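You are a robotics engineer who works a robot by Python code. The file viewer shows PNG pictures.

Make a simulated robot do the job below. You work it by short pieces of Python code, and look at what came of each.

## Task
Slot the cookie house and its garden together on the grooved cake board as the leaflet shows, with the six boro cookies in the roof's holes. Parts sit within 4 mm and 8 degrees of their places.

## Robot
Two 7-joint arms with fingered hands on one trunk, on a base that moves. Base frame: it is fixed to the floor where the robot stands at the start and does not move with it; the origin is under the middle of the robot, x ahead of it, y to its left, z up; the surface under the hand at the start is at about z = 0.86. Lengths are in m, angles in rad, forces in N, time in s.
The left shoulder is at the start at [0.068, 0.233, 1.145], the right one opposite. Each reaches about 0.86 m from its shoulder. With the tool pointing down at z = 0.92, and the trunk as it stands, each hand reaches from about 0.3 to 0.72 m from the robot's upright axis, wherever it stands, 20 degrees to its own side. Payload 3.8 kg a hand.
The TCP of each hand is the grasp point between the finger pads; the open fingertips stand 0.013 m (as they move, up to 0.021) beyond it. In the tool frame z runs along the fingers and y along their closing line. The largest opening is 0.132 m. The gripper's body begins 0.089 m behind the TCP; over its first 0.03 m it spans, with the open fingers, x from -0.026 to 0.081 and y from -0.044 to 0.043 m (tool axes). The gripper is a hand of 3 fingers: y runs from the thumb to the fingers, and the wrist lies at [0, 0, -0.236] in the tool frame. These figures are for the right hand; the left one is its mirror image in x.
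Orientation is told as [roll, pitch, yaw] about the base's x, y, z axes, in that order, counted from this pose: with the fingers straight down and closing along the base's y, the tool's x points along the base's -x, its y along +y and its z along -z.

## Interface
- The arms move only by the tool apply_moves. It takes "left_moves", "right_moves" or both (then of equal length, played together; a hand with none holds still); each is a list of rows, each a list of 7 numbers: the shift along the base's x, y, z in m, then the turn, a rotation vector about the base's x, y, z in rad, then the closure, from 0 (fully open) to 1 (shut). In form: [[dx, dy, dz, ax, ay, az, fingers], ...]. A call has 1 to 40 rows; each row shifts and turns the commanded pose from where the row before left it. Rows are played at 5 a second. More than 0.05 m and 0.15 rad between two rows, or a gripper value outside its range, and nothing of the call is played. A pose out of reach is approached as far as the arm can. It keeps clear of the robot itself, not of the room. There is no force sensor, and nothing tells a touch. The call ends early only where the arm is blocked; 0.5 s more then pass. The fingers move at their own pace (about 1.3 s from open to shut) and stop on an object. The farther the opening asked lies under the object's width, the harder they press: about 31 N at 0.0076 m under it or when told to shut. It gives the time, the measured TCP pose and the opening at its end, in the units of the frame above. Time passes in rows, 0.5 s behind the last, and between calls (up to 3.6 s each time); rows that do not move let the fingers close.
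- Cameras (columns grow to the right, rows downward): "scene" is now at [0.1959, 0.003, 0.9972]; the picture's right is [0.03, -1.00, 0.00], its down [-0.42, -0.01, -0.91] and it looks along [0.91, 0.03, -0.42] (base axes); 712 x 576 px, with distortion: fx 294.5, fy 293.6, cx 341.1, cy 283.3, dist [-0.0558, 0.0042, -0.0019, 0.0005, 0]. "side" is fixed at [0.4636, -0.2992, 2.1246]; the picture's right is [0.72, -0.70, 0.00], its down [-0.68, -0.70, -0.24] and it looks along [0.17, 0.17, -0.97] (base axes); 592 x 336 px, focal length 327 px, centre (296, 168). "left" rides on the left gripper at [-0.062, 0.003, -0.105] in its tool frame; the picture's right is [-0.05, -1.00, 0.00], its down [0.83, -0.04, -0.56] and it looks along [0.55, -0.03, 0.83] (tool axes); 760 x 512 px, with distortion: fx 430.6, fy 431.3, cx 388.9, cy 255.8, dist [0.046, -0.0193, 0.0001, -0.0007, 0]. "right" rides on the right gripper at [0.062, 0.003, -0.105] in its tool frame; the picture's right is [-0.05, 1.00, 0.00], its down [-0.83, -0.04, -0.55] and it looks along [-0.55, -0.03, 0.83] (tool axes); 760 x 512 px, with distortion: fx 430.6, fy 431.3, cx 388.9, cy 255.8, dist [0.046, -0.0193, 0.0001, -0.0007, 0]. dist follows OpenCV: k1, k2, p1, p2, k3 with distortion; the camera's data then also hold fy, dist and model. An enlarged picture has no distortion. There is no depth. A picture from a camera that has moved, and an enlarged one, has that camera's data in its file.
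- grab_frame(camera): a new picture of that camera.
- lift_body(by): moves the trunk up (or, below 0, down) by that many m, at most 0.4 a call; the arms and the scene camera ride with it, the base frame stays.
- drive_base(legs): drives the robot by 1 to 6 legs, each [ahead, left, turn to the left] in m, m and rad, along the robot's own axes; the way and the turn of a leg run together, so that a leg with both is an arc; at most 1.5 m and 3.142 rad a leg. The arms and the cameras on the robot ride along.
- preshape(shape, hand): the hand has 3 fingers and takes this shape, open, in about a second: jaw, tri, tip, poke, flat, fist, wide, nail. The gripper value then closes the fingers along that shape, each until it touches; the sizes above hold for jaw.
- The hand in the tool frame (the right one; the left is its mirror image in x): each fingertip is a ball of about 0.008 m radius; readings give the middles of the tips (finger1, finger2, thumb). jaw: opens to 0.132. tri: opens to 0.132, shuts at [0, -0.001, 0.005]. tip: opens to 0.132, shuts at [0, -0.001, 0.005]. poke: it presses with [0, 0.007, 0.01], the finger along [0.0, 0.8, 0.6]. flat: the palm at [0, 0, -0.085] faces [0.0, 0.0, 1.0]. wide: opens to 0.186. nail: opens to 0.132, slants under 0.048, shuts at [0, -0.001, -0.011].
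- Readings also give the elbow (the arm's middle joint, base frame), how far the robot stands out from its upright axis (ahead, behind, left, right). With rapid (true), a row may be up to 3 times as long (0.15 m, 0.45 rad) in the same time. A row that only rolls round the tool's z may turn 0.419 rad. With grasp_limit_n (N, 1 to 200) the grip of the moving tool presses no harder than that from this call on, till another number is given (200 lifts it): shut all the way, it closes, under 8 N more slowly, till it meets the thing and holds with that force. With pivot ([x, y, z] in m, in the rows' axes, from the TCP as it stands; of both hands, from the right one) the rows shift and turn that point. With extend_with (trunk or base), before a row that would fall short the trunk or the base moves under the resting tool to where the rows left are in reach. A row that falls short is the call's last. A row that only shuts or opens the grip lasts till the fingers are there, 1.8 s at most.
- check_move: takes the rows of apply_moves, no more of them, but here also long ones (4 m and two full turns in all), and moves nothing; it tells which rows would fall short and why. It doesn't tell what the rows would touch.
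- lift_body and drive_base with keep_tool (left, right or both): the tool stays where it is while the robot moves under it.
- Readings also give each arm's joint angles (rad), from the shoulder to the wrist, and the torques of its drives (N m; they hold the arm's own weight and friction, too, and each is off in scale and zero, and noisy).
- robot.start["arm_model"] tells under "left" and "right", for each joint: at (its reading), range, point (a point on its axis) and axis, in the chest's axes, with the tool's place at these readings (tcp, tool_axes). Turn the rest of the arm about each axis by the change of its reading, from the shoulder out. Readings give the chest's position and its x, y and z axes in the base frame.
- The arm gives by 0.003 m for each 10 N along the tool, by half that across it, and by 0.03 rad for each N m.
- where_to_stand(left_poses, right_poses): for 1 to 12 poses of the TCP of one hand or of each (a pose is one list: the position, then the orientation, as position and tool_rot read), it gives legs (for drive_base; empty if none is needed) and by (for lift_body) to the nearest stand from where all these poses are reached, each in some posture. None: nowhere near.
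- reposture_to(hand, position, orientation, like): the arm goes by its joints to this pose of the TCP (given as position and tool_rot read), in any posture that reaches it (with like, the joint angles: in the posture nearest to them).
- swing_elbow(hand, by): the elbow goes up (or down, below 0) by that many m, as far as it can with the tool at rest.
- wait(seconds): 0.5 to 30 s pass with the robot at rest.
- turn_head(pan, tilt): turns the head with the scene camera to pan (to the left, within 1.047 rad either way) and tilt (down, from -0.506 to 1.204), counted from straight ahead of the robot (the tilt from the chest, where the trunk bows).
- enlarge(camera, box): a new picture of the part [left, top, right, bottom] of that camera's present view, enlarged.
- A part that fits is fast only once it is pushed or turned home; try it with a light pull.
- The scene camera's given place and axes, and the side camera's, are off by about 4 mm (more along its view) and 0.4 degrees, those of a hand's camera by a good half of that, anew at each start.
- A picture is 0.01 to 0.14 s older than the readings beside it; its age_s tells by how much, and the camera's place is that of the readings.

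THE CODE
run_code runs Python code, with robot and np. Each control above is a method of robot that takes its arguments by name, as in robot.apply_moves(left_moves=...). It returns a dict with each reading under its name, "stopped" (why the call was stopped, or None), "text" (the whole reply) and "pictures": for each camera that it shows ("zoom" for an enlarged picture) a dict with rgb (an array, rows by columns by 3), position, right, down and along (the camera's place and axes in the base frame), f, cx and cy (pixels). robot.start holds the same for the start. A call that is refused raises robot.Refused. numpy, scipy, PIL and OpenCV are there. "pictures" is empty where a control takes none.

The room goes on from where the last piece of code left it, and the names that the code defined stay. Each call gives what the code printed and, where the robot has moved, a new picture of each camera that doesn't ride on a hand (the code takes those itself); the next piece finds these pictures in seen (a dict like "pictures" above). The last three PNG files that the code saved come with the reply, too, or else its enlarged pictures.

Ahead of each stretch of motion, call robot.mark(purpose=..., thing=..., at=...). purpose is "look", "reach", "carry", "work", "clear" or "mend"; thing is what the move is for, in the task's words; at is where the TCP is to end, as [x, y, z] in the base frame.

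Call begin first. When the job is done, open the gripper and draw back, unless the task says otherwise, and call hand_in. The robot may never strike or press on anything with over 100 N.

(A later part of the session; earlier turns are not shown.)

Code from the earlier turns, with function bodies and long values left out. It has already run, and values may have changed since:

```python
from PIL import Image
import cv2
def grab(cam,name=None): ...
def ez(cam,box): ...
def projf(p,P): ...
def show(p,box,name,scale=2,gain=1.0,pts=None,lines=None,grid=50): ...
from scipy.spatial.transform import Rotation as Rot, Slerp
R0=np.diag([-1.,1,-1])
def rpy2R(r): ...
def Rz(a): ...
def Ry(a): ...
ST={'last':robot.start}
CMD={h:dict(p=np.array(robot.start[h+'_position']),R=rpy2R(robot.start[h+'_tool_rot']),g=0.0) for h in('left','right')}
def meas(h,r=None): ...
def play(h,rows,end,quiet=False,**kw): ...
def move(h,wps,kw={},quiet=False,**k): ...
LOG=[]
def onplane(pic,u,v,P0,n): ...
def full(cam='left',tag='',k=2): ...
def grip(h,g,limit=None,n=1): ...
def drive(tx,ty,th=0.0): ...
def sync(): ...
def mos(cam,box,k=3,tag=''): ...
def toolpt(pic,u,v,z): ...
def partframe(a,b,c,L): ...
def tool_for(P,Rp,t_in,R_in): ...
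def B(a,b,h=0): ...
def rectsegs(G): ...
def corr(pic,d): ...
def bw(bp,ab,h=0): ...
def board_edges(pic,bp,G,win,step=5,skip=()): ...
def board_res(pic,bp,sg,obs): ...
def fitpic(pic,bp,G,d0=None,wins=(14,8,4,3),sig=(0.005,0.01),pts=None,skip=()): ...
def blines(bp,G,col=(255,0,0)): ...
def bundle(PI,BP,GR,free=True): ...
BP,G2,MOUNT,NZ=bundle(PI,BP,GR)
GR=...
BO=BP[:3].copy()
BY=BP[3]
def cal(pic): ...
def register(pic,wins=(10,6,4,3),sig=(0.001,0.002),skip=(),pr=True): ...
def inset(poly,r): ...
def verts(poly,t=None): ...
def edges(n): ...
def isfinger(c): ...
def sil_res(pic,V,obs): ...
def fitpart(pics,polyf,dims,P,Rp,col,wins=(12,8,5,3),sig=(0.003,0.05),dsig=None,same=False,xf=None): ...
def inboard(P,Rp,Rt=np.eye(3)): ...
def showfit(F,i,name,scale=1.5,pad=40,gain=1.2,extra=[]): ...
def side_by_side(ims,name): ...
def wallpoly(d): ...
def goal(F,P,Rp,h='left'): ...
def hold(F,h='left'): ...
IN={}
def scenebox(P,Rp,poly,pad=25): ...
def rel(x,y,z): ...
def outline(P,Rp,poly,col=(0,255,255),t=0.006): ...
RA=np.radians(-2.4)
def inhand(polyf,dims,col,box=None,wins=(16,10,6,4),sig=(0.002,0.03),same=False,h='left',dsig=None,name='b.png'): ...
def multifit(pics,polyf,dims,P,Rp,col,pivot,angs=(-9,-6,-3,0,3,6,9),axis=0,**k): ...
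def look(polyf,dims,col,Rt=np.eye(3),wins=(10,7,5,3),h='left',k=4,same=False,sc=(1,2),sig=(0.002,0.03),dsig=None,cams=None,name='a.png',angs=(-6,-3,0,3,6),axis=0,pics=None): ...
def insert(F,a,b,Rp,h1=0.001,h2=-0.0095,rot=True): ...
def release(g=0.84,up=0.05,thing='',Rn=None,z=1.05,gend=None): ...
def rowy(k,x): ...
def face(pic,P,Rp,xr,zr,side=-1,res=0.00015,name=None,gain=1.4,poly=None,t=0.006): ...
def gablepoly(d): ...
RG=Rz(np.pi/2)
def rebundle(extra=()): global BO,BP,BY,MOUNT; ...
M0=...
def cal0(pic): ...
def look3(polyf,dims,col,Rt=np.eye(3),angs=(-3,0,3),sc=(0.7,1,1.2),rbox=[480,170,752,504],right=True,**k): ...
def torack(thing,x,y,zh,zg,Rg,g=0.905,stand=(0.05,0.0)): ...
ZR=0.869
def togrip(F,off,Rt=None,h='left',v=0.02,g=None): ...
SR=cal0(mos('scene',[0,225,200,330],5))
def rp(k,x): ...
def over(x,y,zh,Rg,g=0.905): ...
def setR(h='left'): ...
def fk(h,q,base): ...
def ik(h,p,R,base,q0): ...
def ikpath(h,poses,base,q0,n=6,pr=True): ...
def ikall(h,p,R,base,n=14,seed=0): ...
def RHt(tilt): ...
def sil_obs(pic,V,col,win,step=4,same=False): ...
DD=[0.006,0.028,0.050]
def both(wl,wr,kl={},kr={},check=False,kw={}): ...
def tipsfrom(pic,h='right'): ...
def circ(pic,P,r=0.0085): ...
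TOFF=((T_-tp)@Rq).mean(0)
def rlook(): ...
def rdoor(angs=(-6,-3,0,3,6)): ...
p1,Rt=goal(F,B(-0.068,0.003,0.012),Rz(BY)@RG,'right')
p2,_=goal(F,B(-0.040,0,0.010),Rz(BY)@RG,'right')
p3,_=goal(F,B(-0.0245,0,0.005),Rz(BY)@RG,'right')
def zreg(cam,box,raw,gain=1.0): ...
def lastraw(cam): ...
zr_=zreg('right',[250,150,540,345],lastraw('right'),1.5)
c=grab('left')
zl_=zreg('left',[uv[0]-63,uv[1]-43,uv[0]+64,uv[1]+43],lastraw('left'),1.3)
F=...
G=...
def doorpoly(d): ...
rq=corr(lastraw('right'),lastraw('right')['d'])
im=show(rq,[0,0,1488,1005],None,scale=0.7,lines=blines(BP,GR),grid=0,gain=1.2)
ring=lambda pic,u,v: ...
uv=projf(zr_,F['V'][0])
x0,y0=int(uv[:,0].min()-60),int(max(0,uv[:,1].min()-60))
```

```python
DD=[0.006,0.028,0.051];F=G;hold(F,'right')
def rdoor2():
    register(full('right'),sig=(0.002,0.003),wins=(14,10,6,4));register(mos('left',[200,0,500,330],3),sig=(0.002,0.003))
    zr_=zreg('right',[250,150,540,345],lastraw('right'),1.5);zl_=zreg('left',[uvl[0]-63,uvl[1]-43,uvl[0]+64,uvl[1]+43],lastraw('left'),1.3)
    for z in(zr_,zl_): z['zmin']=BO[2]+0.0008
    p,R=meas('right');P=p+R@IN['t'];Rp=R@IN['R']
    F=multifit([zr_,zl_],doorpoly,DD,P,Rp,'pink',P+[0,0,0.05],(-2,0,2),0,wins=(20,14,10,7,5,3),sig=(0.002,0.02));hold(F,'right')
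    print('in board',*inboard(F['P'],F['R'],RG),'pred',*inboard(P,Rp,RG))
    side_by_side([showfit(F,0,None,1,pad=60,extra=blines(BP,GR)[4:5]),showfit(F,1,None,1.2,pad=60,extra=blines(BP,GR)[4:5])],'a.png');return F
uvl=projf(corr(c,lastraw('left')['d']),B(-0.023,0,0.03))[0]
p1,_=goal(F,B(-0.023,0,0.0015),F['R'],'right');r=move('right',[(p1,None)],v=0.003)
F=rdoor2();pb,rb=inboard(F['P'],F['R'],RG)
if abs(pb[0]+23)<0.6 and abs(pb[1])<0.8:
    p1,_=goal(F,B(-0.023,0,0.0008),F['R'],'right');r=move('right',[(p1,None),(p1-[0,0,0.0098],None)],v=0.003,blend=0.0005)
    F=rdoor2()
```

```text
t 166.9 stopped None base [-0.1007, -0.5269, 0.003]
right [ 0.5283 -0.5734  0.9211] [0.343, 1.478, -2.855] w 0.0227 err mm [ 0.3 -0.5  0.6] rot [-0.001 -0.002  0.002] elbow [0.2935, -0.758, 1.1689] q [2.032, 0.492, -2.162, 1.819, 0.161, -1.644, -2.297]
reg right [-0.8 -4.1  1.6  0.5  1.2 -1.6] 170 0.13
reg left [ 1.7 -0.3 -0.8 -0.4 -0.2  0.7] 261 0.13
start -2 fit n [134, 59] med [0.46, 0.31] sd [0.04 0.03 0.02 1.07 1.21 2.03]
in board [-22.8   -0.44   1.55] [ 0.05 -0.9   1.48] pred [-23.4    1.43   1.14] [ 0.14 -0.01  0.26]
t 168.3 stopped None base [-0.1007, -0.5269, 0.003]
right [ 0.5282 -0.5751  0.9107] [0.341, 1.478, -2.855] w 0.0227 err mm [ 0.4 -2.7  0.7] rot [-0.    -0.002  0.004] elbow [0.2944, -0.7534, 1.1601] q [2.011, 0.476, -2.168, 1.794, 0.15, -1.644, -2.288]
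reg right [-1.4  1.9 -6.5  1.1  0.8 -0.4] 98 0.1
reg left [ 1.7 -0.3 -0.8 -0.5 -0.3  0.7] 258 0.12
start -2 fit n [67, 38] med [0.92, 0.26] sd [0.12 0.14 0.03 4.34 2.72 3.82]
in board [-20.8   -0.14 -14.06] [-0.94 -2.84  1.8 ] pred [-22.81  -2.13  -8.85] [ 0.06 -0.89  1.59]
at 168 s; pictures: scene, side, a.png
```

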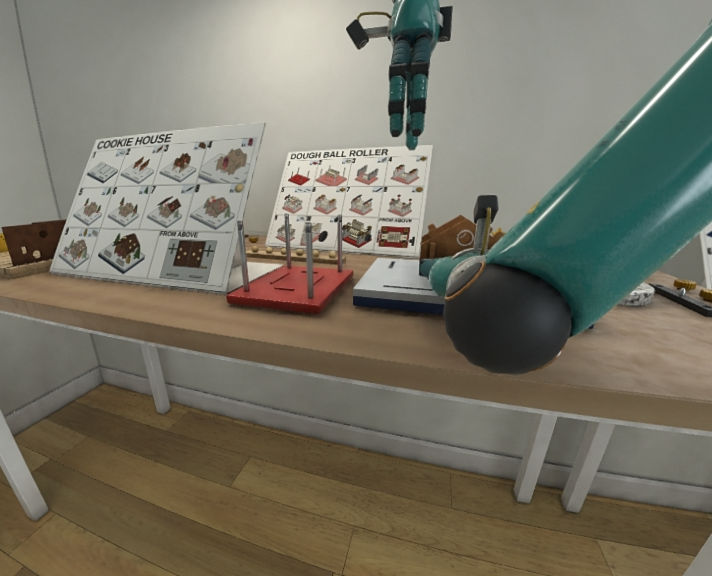

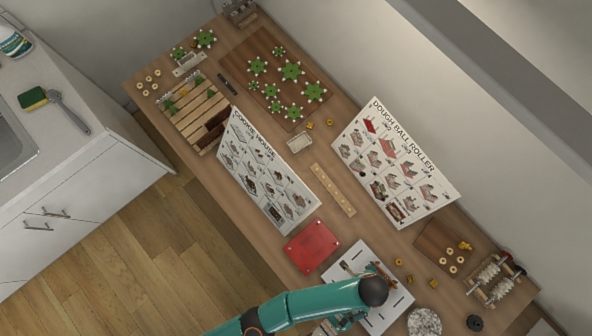

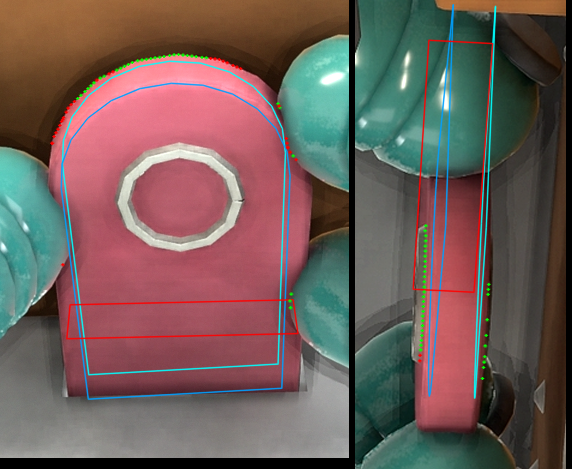

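```python
CL=lambda z=1.05:rel(0.39,0.18,z);CR=lambda z=1.05:rel(0.39,-0.17,z)
robot.mark(purpose='clear',thing='door',at=CR(1.06).tolist())
r=grip('right',0.74)
p=CMD['right']['p']
r=move('right',[(p+Rz(BY)@[-0.03,0,0.002],None),(p+Rz(BY)@[-0.05,0,0.03],None)],v=0.02,blend=0.01)
rq=register(full('right'),sig=(0.002,0.003),wins=(30,20,14,10,6,4));lq=register(mos('left',[200,0,500,330],3),sig=(0.002,0.003))
for z in(rq,lq): z['zmin']=BO[2]+0.001
G=fitpart([rq,lq],doorpoly,DD,B(-0.023,0,-0.01),Rz(BY)@RG,'pink',wins=(10,7,5,3),sig=(0.002,0.02));print(inboard(G['P'],G['R'],RG))
side_by_side([showfit(G,0,None,1.2,pad=150,extra=blines(BP,GR)[4:5]),face(SR,rp(6,0.4892),Rz(RA),(-0.035,0.035),(0,0.085),res=0.00016,gain=1.5)],'a.png')
```

```text
t 169.5 stopped None base [-0.1007, -0.5269, 0.003]
right [ 0.5281 -0.5749  0.9109] [0.343, 1.478, -2.855] w 0.0329 err mm [ 0.3 -2.5  0.9] rot [-0.001 -0.002  0.002] elbow [0.2944, -0.7534, 1.1601] q [2.011, 0.476, -2.168, 1.794, 0.15, -1.644, -2.288]
[[0.0118, 0.0252, 0.0053], [-0.0126, 0.0253, 0.0065], [0.0006, -0.0257, 0.0042]]
t 171.1 stopped None base [-0.1007, -0.5269, 0.003]
right [ 0.4779 -0.5722  0.9393] [0.342, 1.478, -2.855] w 0.0329 err mm [ 0.1 -2.3 -0.7] rot [-0.    -0.002  0.003] elbow [0.2942, -0.7527, 1.1833] q [2.066, 0.499, -2.131, 2.004, 0.199, -1.806, -2.295]
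reg right [-0.9 -4.5  1.9 -0.7 -0.6  0.9] 161 0.08
reg left [ 1.7 -0.3 -0.7 -0.5 -0.2  0.6] 291 0.13
fit n [83, 45] med [0.16, 0.48] sd [0.13 0.12 0.05 3.74 4.14 4.18]
(array([-23.06,   0.21,  -9.91]), array([-0.18, -0.82,  1.55]))
at 171 s; pictures: scene, side, a.png
```

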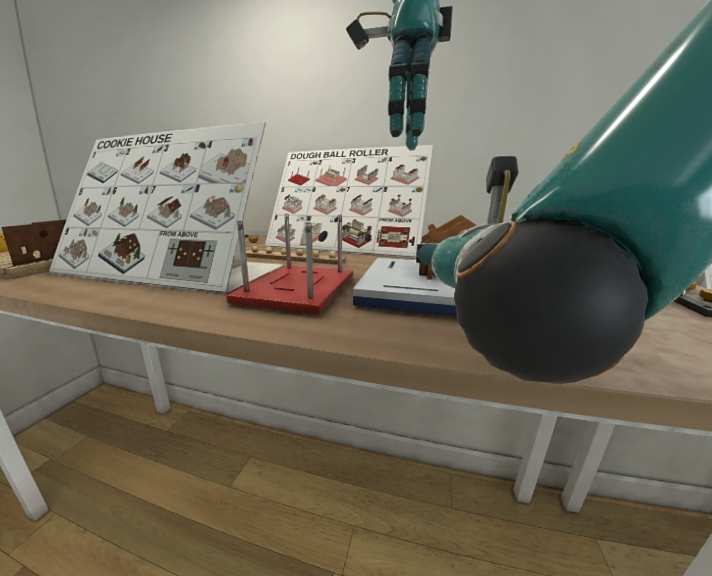

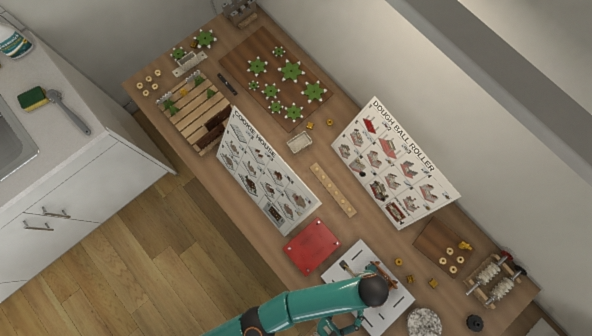

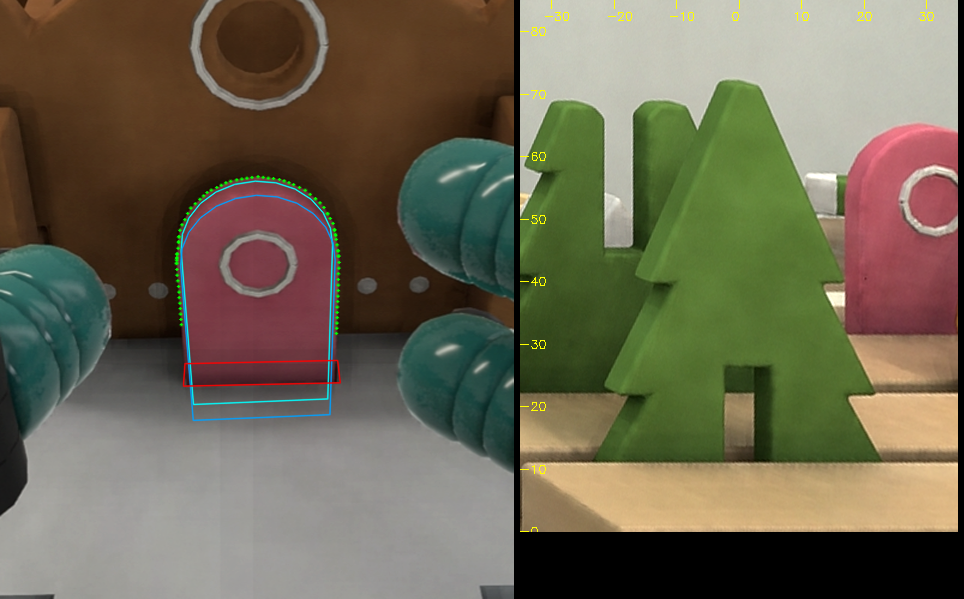

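```python
Rg=rpy2R([0,0,RA])
wl=[((0.42,-0.42,1.08),Rz(0.8)@R0),(CL(1.06),Rg)]
wr=[((0.42,-0.64,1.02),Ry(-0.7)@Rz(2.2)@R0),((0.34,-0.69,1.06),Rz(1.2)@Ry(0.1)@R0),(CR(1.06),Rg)]
r=both(wl,wr,dict(g=0.89,w=0.11),dict(g=0.89,w=0.14))
raw=lastraw('right');M_=np.stack([raw['right'],raw['down'],raw['along']],1);Rr=meas('right',raw['state'])[1]
M0['right']=np.r_[M_.T@(Rr@(-TOFF)),0,0,0];print(M0['right'])
def lowpoly(d):
    t,W,H,z0,z1,z2,a1,b1,a2,b2,a3,sw,sz=d;c=0.002
    r=[(W/2,0),(W/2,z0),(a1,z1),(b1,z1),(a2,z2),(b2,z2),(a3,H),(sw/2+c,H),(sw/2,H-c),(sw/2,sz)];return r+[(-a,b) for a,b in r[::-1]]
LD=[0.006,0.052,0.0615,0.013,0.032,0.050,0.0165,0.0213,0.0113,0.0153,0.010,0.0073,0.0355]
def uppoly(d):
    t,W,H,z0,z1,z2,a1,b1,a2,b2,a3,sw,sz=d;c=0.002
    r=[(sw/2,sz),(sw/2,c),(sw/2+c,0),(W/2,0),(W/2,z0),(a1,z1),(b1,z1),(a2,z2),(b2,z2),(a3,H)];return r+[(-a,b) for a,b in r[::-1]]
UD=[0.006,0.052,0.0715,0.003,0.022,0.040,0.0163,0.0205,0.0118,0.0152,0.002,0.0073,0.0265]
PLB=rp(7,0.6472);PLA=rp(7,0.4912)
robot.mark(purpose='reach',thing='lower tree halves',at=[0.647,float(PLB[1]),0.914])
r=drive(0.09,0.26);sync()
```

```text
t 177.3 stopped None base [-0.1007, -0.5269, 0.003]
left [ 0.2883 -0.3478  1.0605] [-0.005, -0.002, -0.04] w 0.0132 err mm [-0.5 -2.1  0.5] rot [-0.005 -0.002  0.002] elbow [0.1845, -0.0706, 1.2422] q [2.009, 1.307, -1.129, 2.108, -1.148, 1.712, -0.305]
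right [ 0.2903 -0.6962  1.0593] [0.0, 0.004, -0.042] w 0.0156 err mm [ 0.5 -0.5 -0.7] rot [ 0.     0.004 -0.   ] elbow [0.1722, -0.971, 1.2881] q [2.29, 1.335, -1.489, 2.103, 2.061, -1.555, -0.288]
[ 0.0004 -0.0034  0.0028  0.      0.      0.    ]
t 184.6 stopped None base [0.0854, 0.2617, 0.012]
left [0.4729 0.4436 1.0618] [-0.002, -0.004, -0.031] w 0.0132 err mm [-0.3 -2.8  1.8] rot [-0.002 -0.004  0.002] elbow [0.3649, 0.7197, 1.2404] q [2.009, 1.309, -1.129, 2.108, -1.148, 1.712, -0.305]
right [0.4794 0.0929 1.0595] [0.0, 0.004, -0.03] w 0.0156 err mm [ 2.  -3.5 -0.5] rot [0.    0.004 0.003] elbow [0.3631, -0.1807, 1.2869] q [2.288, 1.335, -1.489, 2.101, 2.061, -1.555, -0.29]
at 185 s; pictures: scene, side
```

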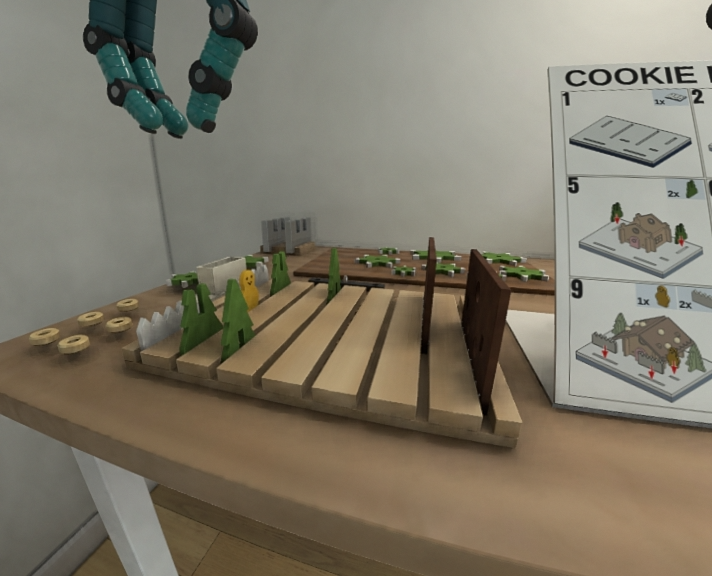

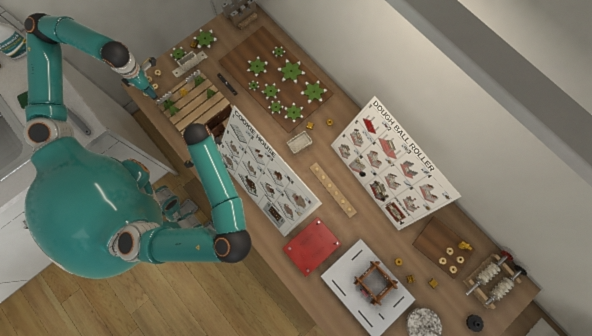

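```python
INH={'left':{}, 'right':{}}
YOFF={'left':0.0015,'right':0.0005}
def rackfit(h,polyf,dims,P,col,sc=(0.9,2),name='a.png',wins=(14,10,7,5,3),same=False,scene=True,dsig=None):
    hq=cal0(full(h));c=grab('scene');c['cam']='scene';uv=projf(cal0(c),P+verts(polyf(dims))@Rz(RA).T);pics=[hq]
    if scene: pics.append(cal0(mos('scene',[*np.maximum(uv.min(0)-15,0),*np.minimum(uv.max(0)+15,[704,568])],4)))
    for q in pics: q['zmin']=ZR+0.013
    F=fitpart(pics,polyf,dims,P,Rz(RA),col,sig=(0.002,0.004),wins=wins,same=same,dsig=dsig)
    p,R=meas(h);print(h,'part',F['P'],np.degrees(Rot.from_matrix(F['R']).as_rotvec()).round(1),'TCP in part',(F['R'].T@(p-F['P'])*1000).round(1))
    if name: side_by_side([showfit(F,i,None,sc[i],pad=(170,60)[i]) for i in range(len(pics))],name)
    return F
r=move('left',[((0.60,0.46,1.04),Rg),(PLB+[0,0.0015,0.125],None),(PLB+[0,0.0015,0.088],None)],g=0.875,gspan=(0,0.5))
F=rackfit('left',lowpoly,LD,PLB,'green')
```

```text
t 186.6 stopped None base [0.0853, 0.2618, 0.012]
left [0.6472 0.4632 0.9571] [-0.001, -0.005, -0.039] w 0.0148 err mm [ 0.  -0.3  0.1] rot [-0.001 -0.005  0.003] elbow [0.4275, 0.6664, 1.1786] q [1.824, 1.035, -1.262, 1.485, -1.463, 1.606, -0.766]
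fit n [82, 70] med [0.24, 0.45] sd [0.17 0.05 0.07 1.14 3.07 1.27]
left part [0.6482 0.4623 0.8685] [ 0.1  0.1 -2.4] TCP in part [-1.1  1.  88.6]
at 187 s; pictures: scene, side, a.png
```

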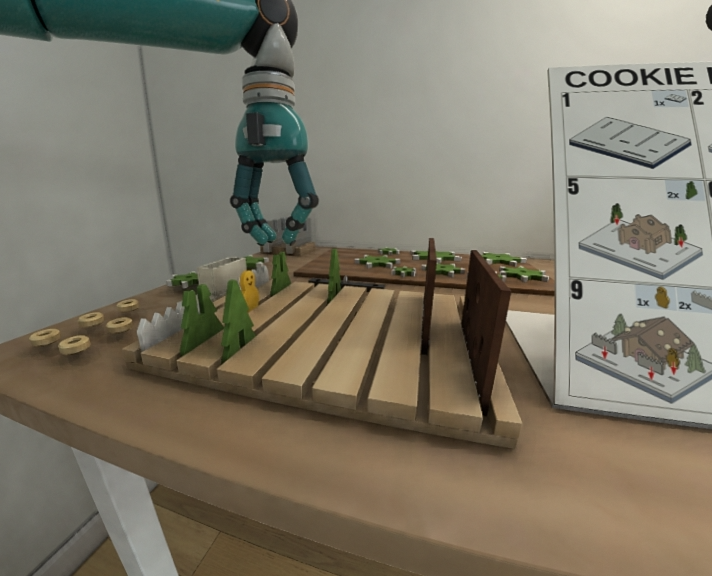

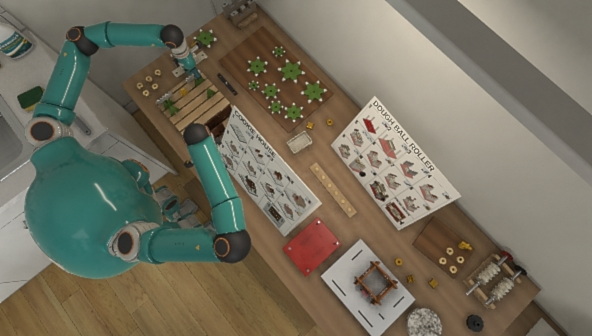

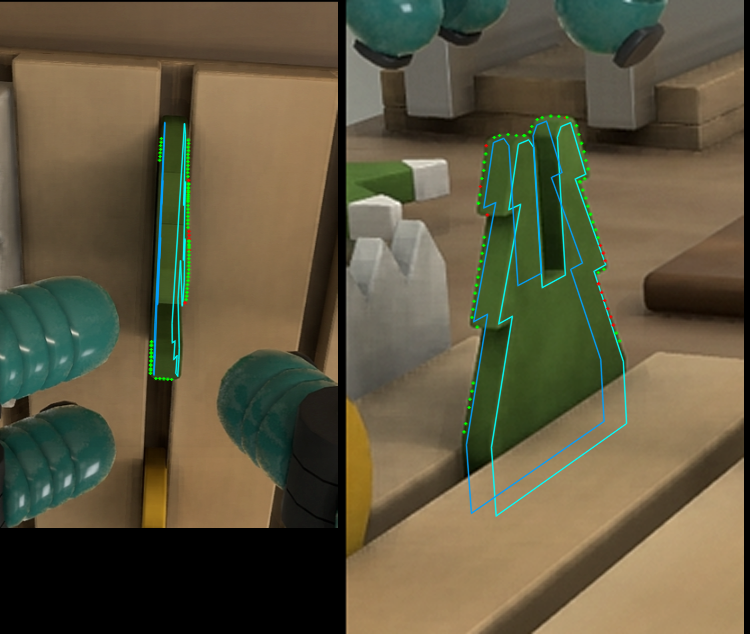

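```python
def pick(h,F,z,limit=15,x=0.0):
    r=togrip(F,(x,YOFF[h],z),h=h)
    hq=cal0(full(h));hq['zmin']=ZR+0.013;return hq
def setin(h,F):
    p,R=meas(h);INH[h]=dict(t=R.T@(F['P']-p),R=R.T@F['R'])
def centre(h,F,polyf,dims,col,z,x=0.0,tol=0.0011,same=False):
    """go down to the grip; mend only if off by more than tol"""
    F['R']=Rz(RA);hq=pick(h,F,z,x=x)
    G=fitpart([hq],polyf,dims,F['P'],F['R'],col,sig=(0.002,0.002),wins=(16,10,7,5,3),same=same);p,R=meas(h)
    d=G['P']+G['R']@[x,YOFF[h],z]-p;print('off at grip',(d*1000).round(1));showfit(G,0,'b.png',0.8,pad=150)
    if abs(d[1])>tol or abs(d[0])>1.5*tol:
        move(h,[(CMD[h]['p']+0.8*d*[1,1,0],None)],n=1)
    setin(h,G);return G
G=centre('left',F,lowpoly,LD,'green',0.045)
r=grip('left',1.0,15)
robot.mark(purpose='carry',thing='lower tree halves',at=[0.60,0.60,1.04])
p=CMD['left']['p'];r=move('left',[(p+[0,0,0.03],None)],v=0.02,quiet=True)
robot.mark(purpose='reach',thing='near lower tree half',at=(PLA+[0,0,0.0585]).tolist())
wl=[(p+[0,0,0.09],None),((0.60,0.61,1.04),None)]
wr=[((0.46,0.30,1.06),Rg),(PLA+[0,0.0005,0.15],None),(PLA+[0,0.0005,0.095],None)]
r=both(wl,wr,{},dict(g=0.895,gspan=(0,0.5)))
FA=rackfit('right',lowpoly,LD,PLA,'green')
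```

```text
t 187.9 stopped None base [0.0854, 0.2618, 0.012]
left [0.6472 0.4643 0.9124] [-0.001, -0.005, -0.039] w 0.0148 err mm [-1.   0.2 -1. ] rot [-0.001 -0.005  0.003] elbow [0.4305, 0.6674, 1.1574] q [1.754, 1.019, -1.283, 1.494, -1.513, 1.532, -0.763]
fit n [76] med [0.28] sd [0.67 0.07 0.82 1.23 2.   2.12]
off at grip [ 0.6 -0.1  2.4]
t 189.2 stopped None base [0.0853, 0.2618, 0.012]
left [0.6494 0.4628 0.9139] [-0.002, -0.008, -0.04] w 0.0004 err mm [ 1.2 -1.3  0.5] rot [-0.002 -0.008  0.002] elbow [0.4305, 0.6674, 1.1574] q [1.756, 1.019, -1.283, 1.494, -1.511, 1.534, -0.763]
[[-0.0121, 0.0085, 0.0054], [0.0124, 0.0081, 0.0052], [0.0006, -0.004, 0.0021]]
t 193.4 stopped None base [0.0853, 0.2618, 0.012]
left [0.5996 0.6107 1.0388] [-0.002, -0.002, -0.039] w 0.0 err mm [-0.4  0.7 -1.2] rot [-0.002 -0.002  0.003] elbow [0.3399, 0.7495, 1.2181] q [1.852, 1.424, -1.21, 1.574, -1.34, 1.737, -1.019]
right [0.4914 0.4702 0.965 ] [-0.001, 0.003, -0.04] w 0.0154 err mm [0.2 1.2 1. ] rot [-0.001  0.003  0.002] elbow [0.4306, 0.1805, 1.2347] q [2.297, 0.115, -1.545, 1.131, 1.991, -1.41, -0.077]
fit n [76, 109] med [0.24, 0.63] sd [0.11 0.07 0.07 1.4  2.4  1.74]
right part [0.493  0.4696 0.8683] [-0.4 -0.2 -2.8] TCP in part [-1.4 -0.1 96.7]
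at 193 s; pictures: scene, side, b.png, a.png
```

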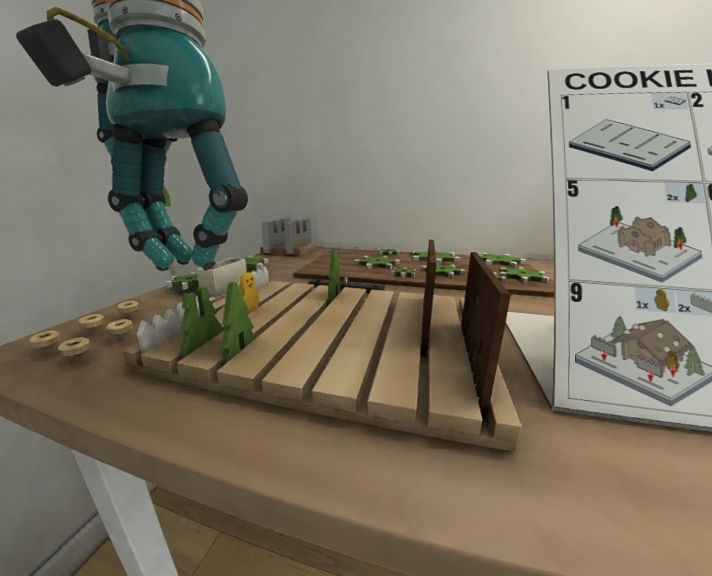

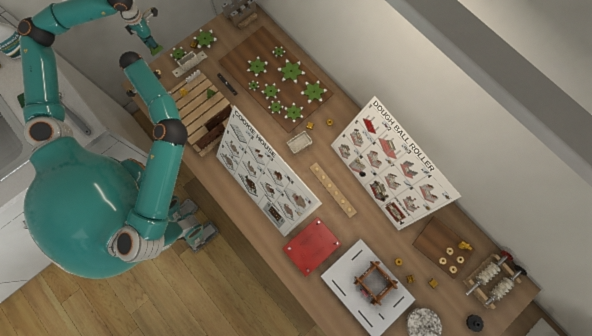

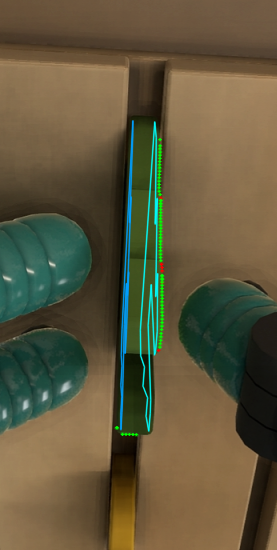

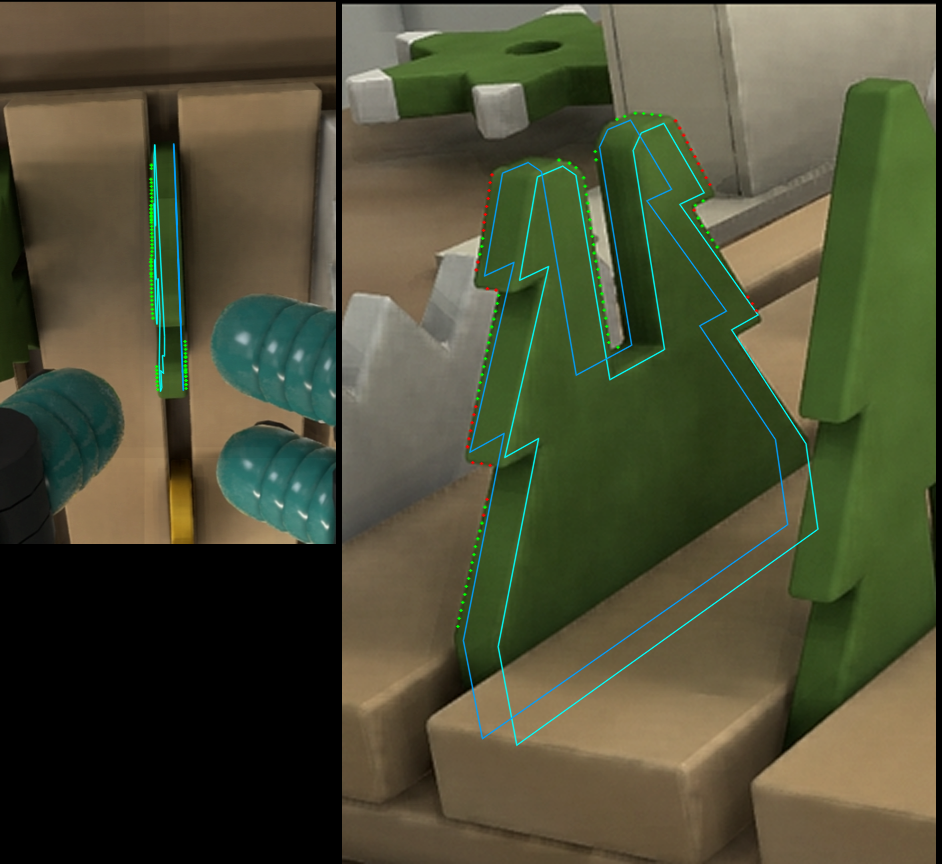

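```python
print(ST['last']['left_fingertips'])
z=ez('left',[280,80,500,300]);show(z,[0,0,760,512],'a.png',scale=1.3,gain=1.3,grid=0)
z=ez('side',[110,0,209,60]);show(z,[0,0,592,336],'b.png',scale=1.3,gain=1.3,grid=0);
```

```text
[[-0.0121, 0.0085, 0.0054], [0.0124, 0.0081, 0.0052], [0.0006, -0.004, 0.0021]]
at 193 s; pictures: a.png, b.png
```

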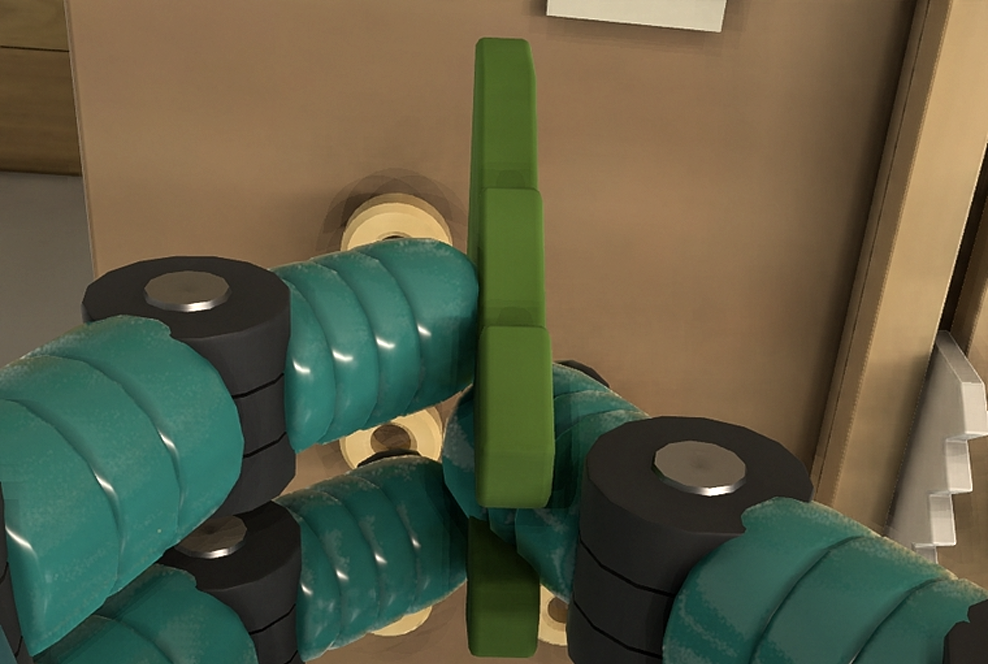

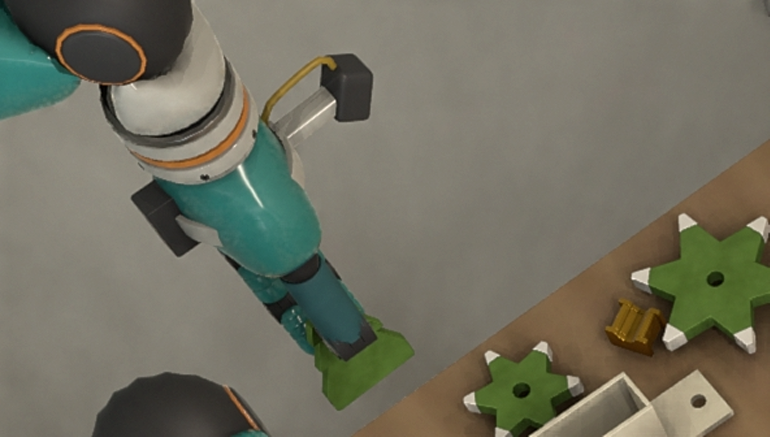

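```python
GA=centre('right',FA,lowpoly,LD,'green',0.0582)
hq=cal0(mos('scene',[150,240,280,370],4));show(hq,[0,0,712,577],'a.png',scale=1.2,gain=1.3,grid=0);
```

```text
t 194.6 stopped None base [0.0853, 0.2618, 0.012]
right [0.4928 0.4698 0.927 ] [-0.001, 0.003, -0.04] w 0.0154 err mm [-0.1  0.9  1.5] rot [-0.001  0.003  0.002] elbow [0.4382, 0.1823, 1.2161] q [2.271, 0.098, -1.6, 1.147, 1.976, -1.344, -0.066]
fit n [68] med [0.2] sd [0.64 0.11 0.82 1.74 2.   1.92]
off at grip [ 3.6  1.9 -2.8]
t 195.1 stopped None base [0.0854, 0.2618, 0.012]
right [0.4959 0.4732 0.9254] [-0.001, 0.003, -0.04] w 0.0154 err mm [ 0.2  2.7 -0.1] rot [-0.001  0.003  0.002] elbow [0.4365, 0.1842, 1.2197] q [2.267, 0.089, -1.599, 1.124, 1.976, -1.351, -0.079]
at 195 s; pictures: scene, side, b.png, a.png
```

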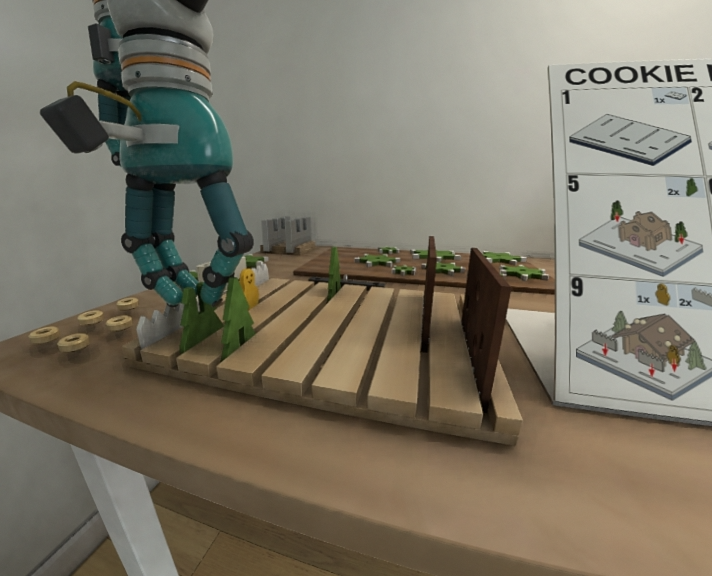

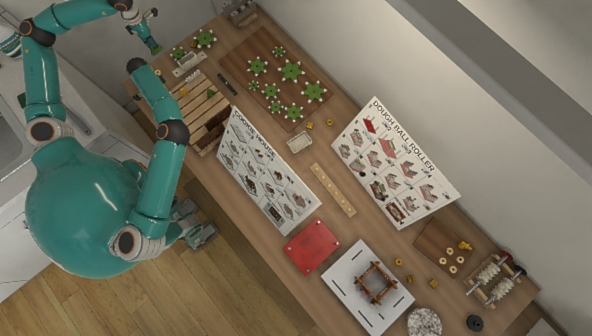

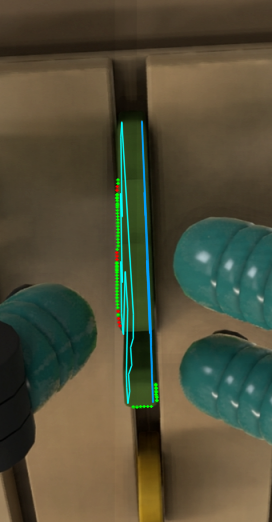

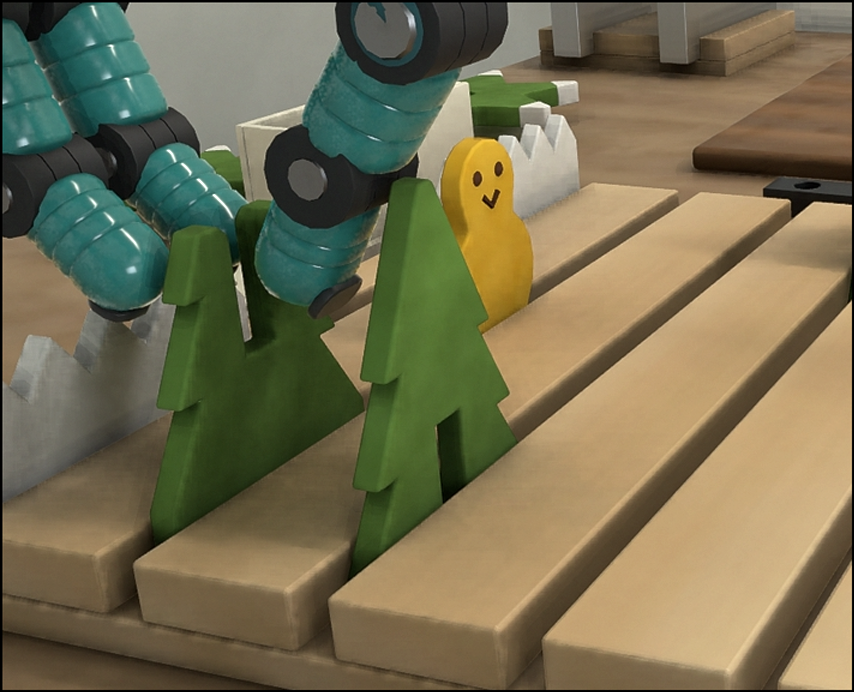

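```python
sq=hq;rq=cal0(full('right'))
for q in(sq,rq): q['zmin']=ZR+0.013
G=fitpart([rq,sq],lowpoly,LD,FA['P'],Rz(RA),'green',sig=(0.002,0.004),wins=(14,10,7,5,3));p,R=meas('right');tp=p+np.array(ST['last']['right_fingertips'])@R.T
print('tips in part',((tp-G['P'])@G['R']*1000).round(1))
side_by_side([showfit(G,0,None,1.3,pad=170,extra=sum([circ(rq,t,0.008) for t in tp],[])),showfit(G,1,None,1.6,pad=110,extra=sum([circ(sq,t,0.008) for t in tp],[]))],'a.png')
```

```text
fit n [56, 60] med [0.24, 0.46] sd [0.15 0.11 0.12 1.82 3.44 2.28]
tips in part [[-10.4  17.3  53.8]
 [ 13.5  16.7  53.7]
 [  1.2 -14.4  54.2]]
at 195 s; pictures: a.png
```

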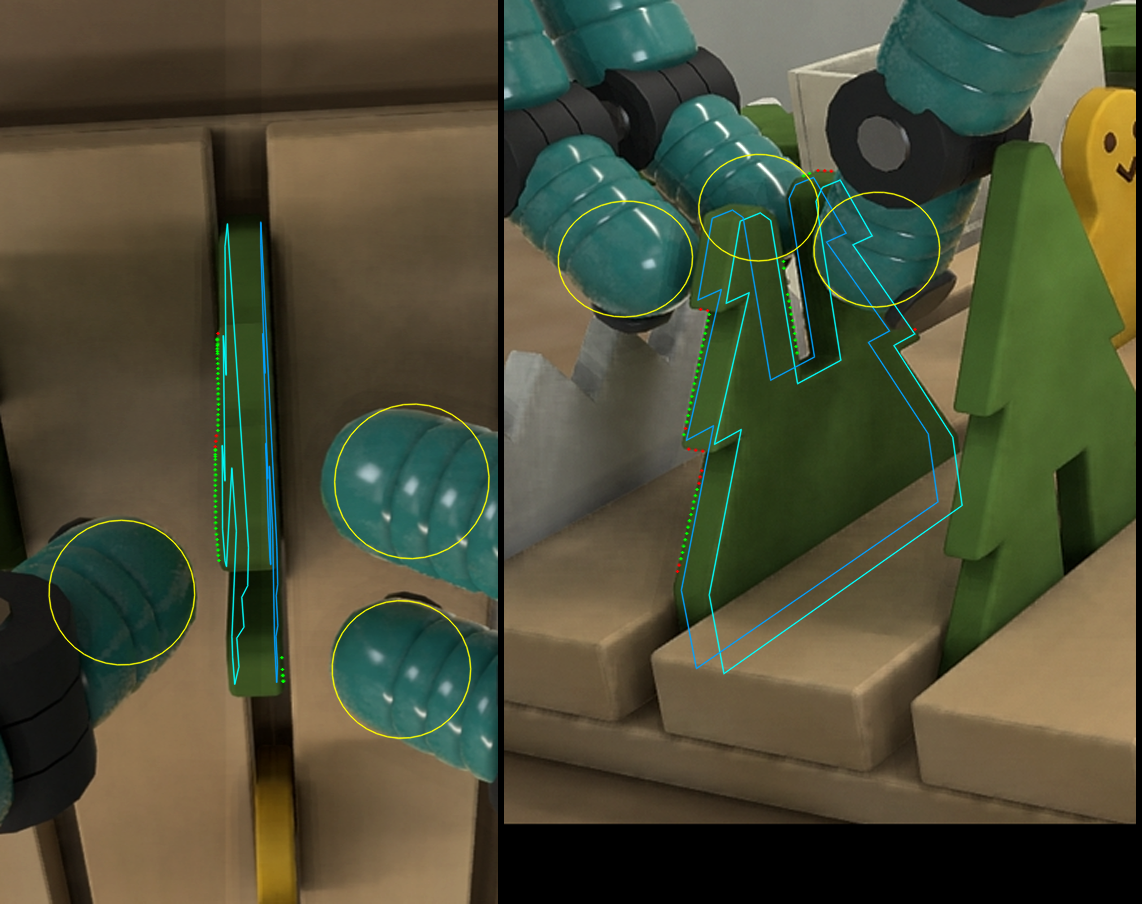

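```python
e=dict(CMD['right']);d=np.array([-0.0008,-0.001,0]);e['p']=e['p']+d;e['g']=0.987
r=play('right',[[*d,0,0,0,0.895],[0,0,0,0,0,0,0.987]],e,grasp_limit_n=15);print(r['right_fingertips'])
setin('right',G)
robot.mark(purpose='carry',thing='lower tree halves',at=B(0.05,-0.107,0.048).tolist())
p=CMD['right']['p'];r=move('right',[(p+[0,0,0.02],None)],v=0.012);print(r['right_fingertips'])
side_by_side([show(ez('right',[280,80,500,300]),[130,0,630,512],None,scale=1.2,gain=1.3,grid=0),show(ez('scene',[150,230,280,360]),[0,0,712,577],None,scale=1,gain=1.3,grid=0)],'a.png')
```

```text
t 196.4 stopped None base [0.0854, 0.2618, 0.012]
right [0.494  0.4698 0.9275] [-0.001, 0.003, -0.04] w 0.0025 err mm [-0.9  0.3  2. ] rot [-0.001  0.003  0.002] elbow [0.4359, 0.1822, 1.2174] q [2.267, 0.094, -1.599, 1.136, 1.974, -1.347, -0.073]
[[0.0112, 0.0076, 0.0046], [-0.0126, 0.0081, 0.0046], [-0.0001, -0.0089, 0.0037]]
t 197.6 stopped None base [0.0854, 0.2618, 0.012]
right [0.4936 0.4714 0.9462] [-0.001, 0.003, -0.04] w 0.0009 err mm [-1.3  1.9  0.7] rot [-0.001  0.003  0.002] elbow [0.4334, 0.1806, 1.2307] q [2.292, 0.106, -1.569, 1.129, 1.988, -1.384, -0.079]
[[0.0119, 0.0056, 0.004], [-0.0118, 0.0059, 0.0041], [0.0002, -0.0065, 0.0031]]
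at 198 s; pictures: scene, side, a.png
```

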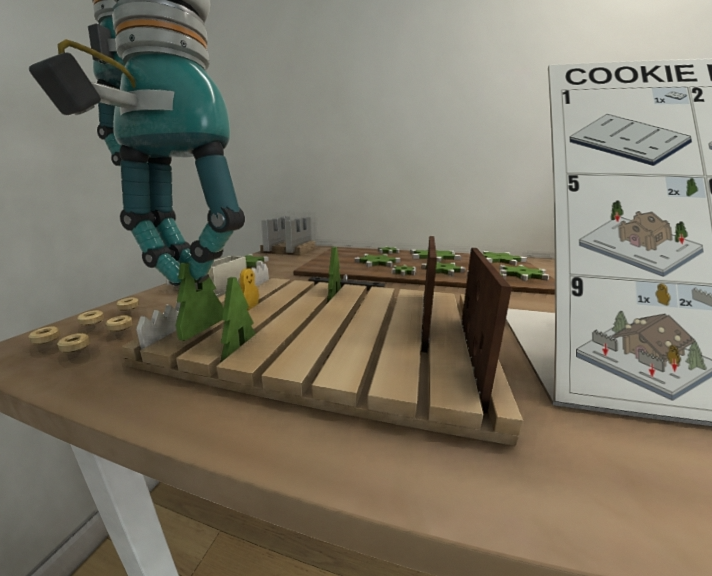

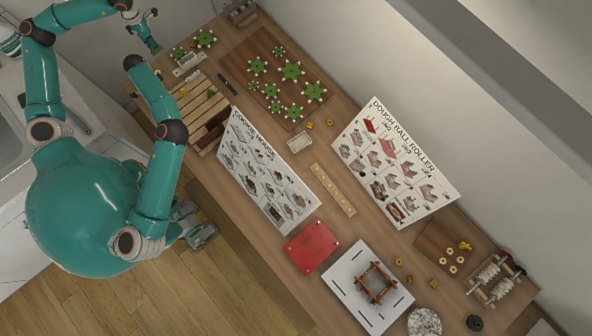

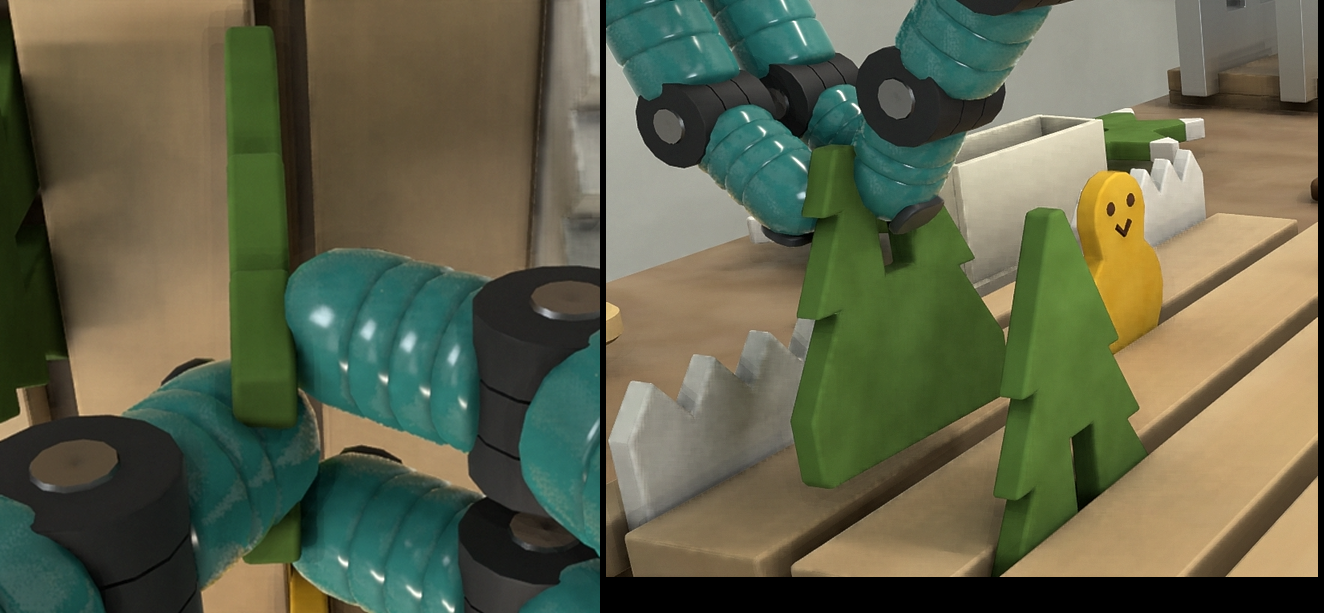

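```python
p=CMD['right']['p']
r=both([((0.60,0.61,1.06),None),((0.54,0.56,1.06),None),(CL(1.06),None)],[((p[0],p[1],1.05),None),((0.46,0.33,1.07),None),(CR(1.07),None)],dict(n=15),dict(n=15))
r=drive(0.03,-0.577);sync()
def handfit(h,polyf,dims,col,angs=(-6,-3,0,3,6),**k):
    p,R=meas(h);P=p+R@INH[h]['t'];Rp=R@INH[h]['R'];hq=cal0(full(h))
    F=multifit([hq],polyf,dims,P,Rp,col,p+R@[0,0,0.004],angs,0,wins=(14,10,7,5,3),sig=(0.001,0.03),**k);setin(h,F)
    print(h,'in hand',(INH[h]['t']*1000).round(1),np.degrees(Rot.from_matrix(R0@INH[h]['R']).as_rotvec()).round(1));return F
FL=handfit('left',lowpoly,LD,'green');FR=handfit('right',lowpoly,LD,'green')
TG={'left':(0.05,0.107),'right':(0.05,-0.107)}
pl,Rl=tool_for(B(*TG['left'],0.010),Rz(BY),INH['left']['t'],INH['left']['R']);pr,Rr=tool_for(B(*TG['right'],0.010),Rz(BY),INH['right']['t'],INH['right']['R'])
r=both([((0.54,-0.465,1.06),Rl),((pl[0],pl[1],1.02),None),(pl,None)],[((0.53,-0.69,1.06),Rr),((pr[0],pr[1],1.03),None),(pr,None)])
def look2(hs,polyf,dims,col,Rt=np.eye(3),angs=(-4,0,4),dsig=None,wins=(14,10,7,5,3),sc=(0.9,2),sig=(0.002,0.03),zmin=0.001,name='a.png',hwins=(10,6,4,3)):
    c=grab('scene');c['cam']='scene';uv=projf(cal(c),np.r_[bw(BP,np.array([(-.1,-.14),(-.1,.14),(.1,.14),(.1,-.14)])),bw(BP,np.array([(0,0.0)]),0.13)])
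    sq=register(mos('scene',[*np.maximum(uv.min(0)-8,0),*np.minimum(uv.max(0)+8,[704,568])],5),sig=(0.002,0.002));out={};ims=[]
    for h in hs:
        p,R=meas(h);P=p+R@INH[h]['t'];Rp=R@INH[h]['R'];hq=register(full(h),sig=(0.002,0.002),wins=hwins)
        for q in(hq,sq): q['zmin']=BO[2]+zmin
        F=multifit([hq,sq],polyf,dims,P,Rp,col,p+R@[0,0,0.004],angs,0,wins=wins,sig=sig,dsig=dsig);setin(h,F);out[h]=F
        Rt_=Rt[h] if isinstance(Rt,dict) else Rt
        print(h,'in board',*inboard(F['P'],F['R'],Rt_),'pred',*inboard(P,Rp,Rt_));ims+=[showfit(F,0,None,sc[0]),showfit(F,1,None,sc[1])]
    side_by_side(ims,name);return out
MOUNT['right']=np.array([-0.001,-0.0046,0.0022,0.0033,0.0022,0.0])
FF=look2(('left','right'),lowpoly,LD,'green',hwins=(20,14,10,6,4,3))
```

```text
t 201.1 stopped None base [0.0854, 0.2619, 0.012]
left [0.474  0.447  1.0589] [-0.002, 0.0, -0.039] w 0.0 err mm [ 0.8  0.5 -1.1] rot [-0.002  0.     0.003] elbow [0.3634, 0.7211, 1.2446] q [1.998, 1.318, -1.14, 2.112, -1.152, 1.703, -0.326]
right [0.4769 0.0981 1.0709] [-0.001, 0.003, -0.04] w 0.0 err mm [-0.5  1.6  0.9] rot [-0.001  0.003  0.002] elbow [0.3582, -0.1796, 1.2944] q [2.293, 1.323, -1.468, 2.089, 2.079, -1.574, -0.272]
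t 208.9 stopped None base [0.0373, -0.569, 0.002]
left [ 0.4213 -0.3903  1.0585] [-0.002, 0.0, -0.053] w 0.0 err mm [-5.6 -2.  -1.5] rot [-0.002  0.    -0.001] elbow [0.3162, -0.1148, 1.2415] q [2.0, 1.316, -1.14, 2.11, -1.154, 1.703, -0.326]
right [ 0.4213 -0.7389  1.0708] [0.0, 0.004, -0.053] w 0.0 err mm [-6.3 -0.6  0.8] rot [ 0.     0.004 -0.001] elbow [0.3038, -1.0137, 1.2923] q [2.293, 1.323, -1.468, 2.089, 2.077, -1.574, -0.274]
start -3 fit n [103] med [0.52] sd [ 0.26  0.08  0.84  1.23 28.58  3.25]
left in hand [-0.7 -3.2 42.3] [-0.3  0.1  8. ]
start 3 fit n [119] med [0.08] sd [ 1.02  0.14  1.06  1.63 20.52  1.25]
right in hand [-0.9 -4.5 59.5] [-3.7 -0.7 -2.4]
t 211.3 stopped None base [0.0373, -0.5691, 0.002]
left [ 0.6132 -0.4689  0.9403] [0.002, -0.003, -0.186] w 0.0 err mm [ 0.7 -1.1 -0. ] rot [-0.004 -0.002  0.005] elbow [0.4121, -0.2464, 1.1689] q [1.864, 0.771, -1.293, 1.304, -1.501, 1.59, -0.822]
right [ 0.6007 -0.6845  0.958 ] [0.066, 0.018, -0.01] w 0.0 err mm [-0.6 -0.5  0.3] rot [ 0.001  0.008 -0.001] elbow [0.3972, -0.9151, 1.2157] q [2.016, 0.888, -1.534, 1.381, 1.881, -1.428, -0.667]
reg scene [ 0.1 -0.  -0.1  0.3 -0.3  0.1] 321 0.08
reg left [-0.1 -0.4 -0.3 -0.   0.  -1. ] 87 0.12
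start 4 fit n [119, 72] med [0.2, 0.42] sd [0.05 0.03 0.07 0.67 1.61 0.88]
left in board [ 51.14 108.91   8.97] [-0.08 -1.74 -6.84] pred [ 50.9  105.79  10.01] [-0.23 -0.11  0.26]
reg right [ 2.1  3.6 -1.6  2.6 -4.1 -1.1] 31 0.53
start 4 fit n [158, 97] med [0.28, 0.45] sd [0.13 0.04 0.09 0.75 5.89 1.17]
right in board [  45.05 -109.     14.89] [-0.08  1.61  0.25] pred [  48.99 -107.54   10.32] [ 0.01  0.44 -0.08]
at 211 s; pictures: scene, side, a.png
```

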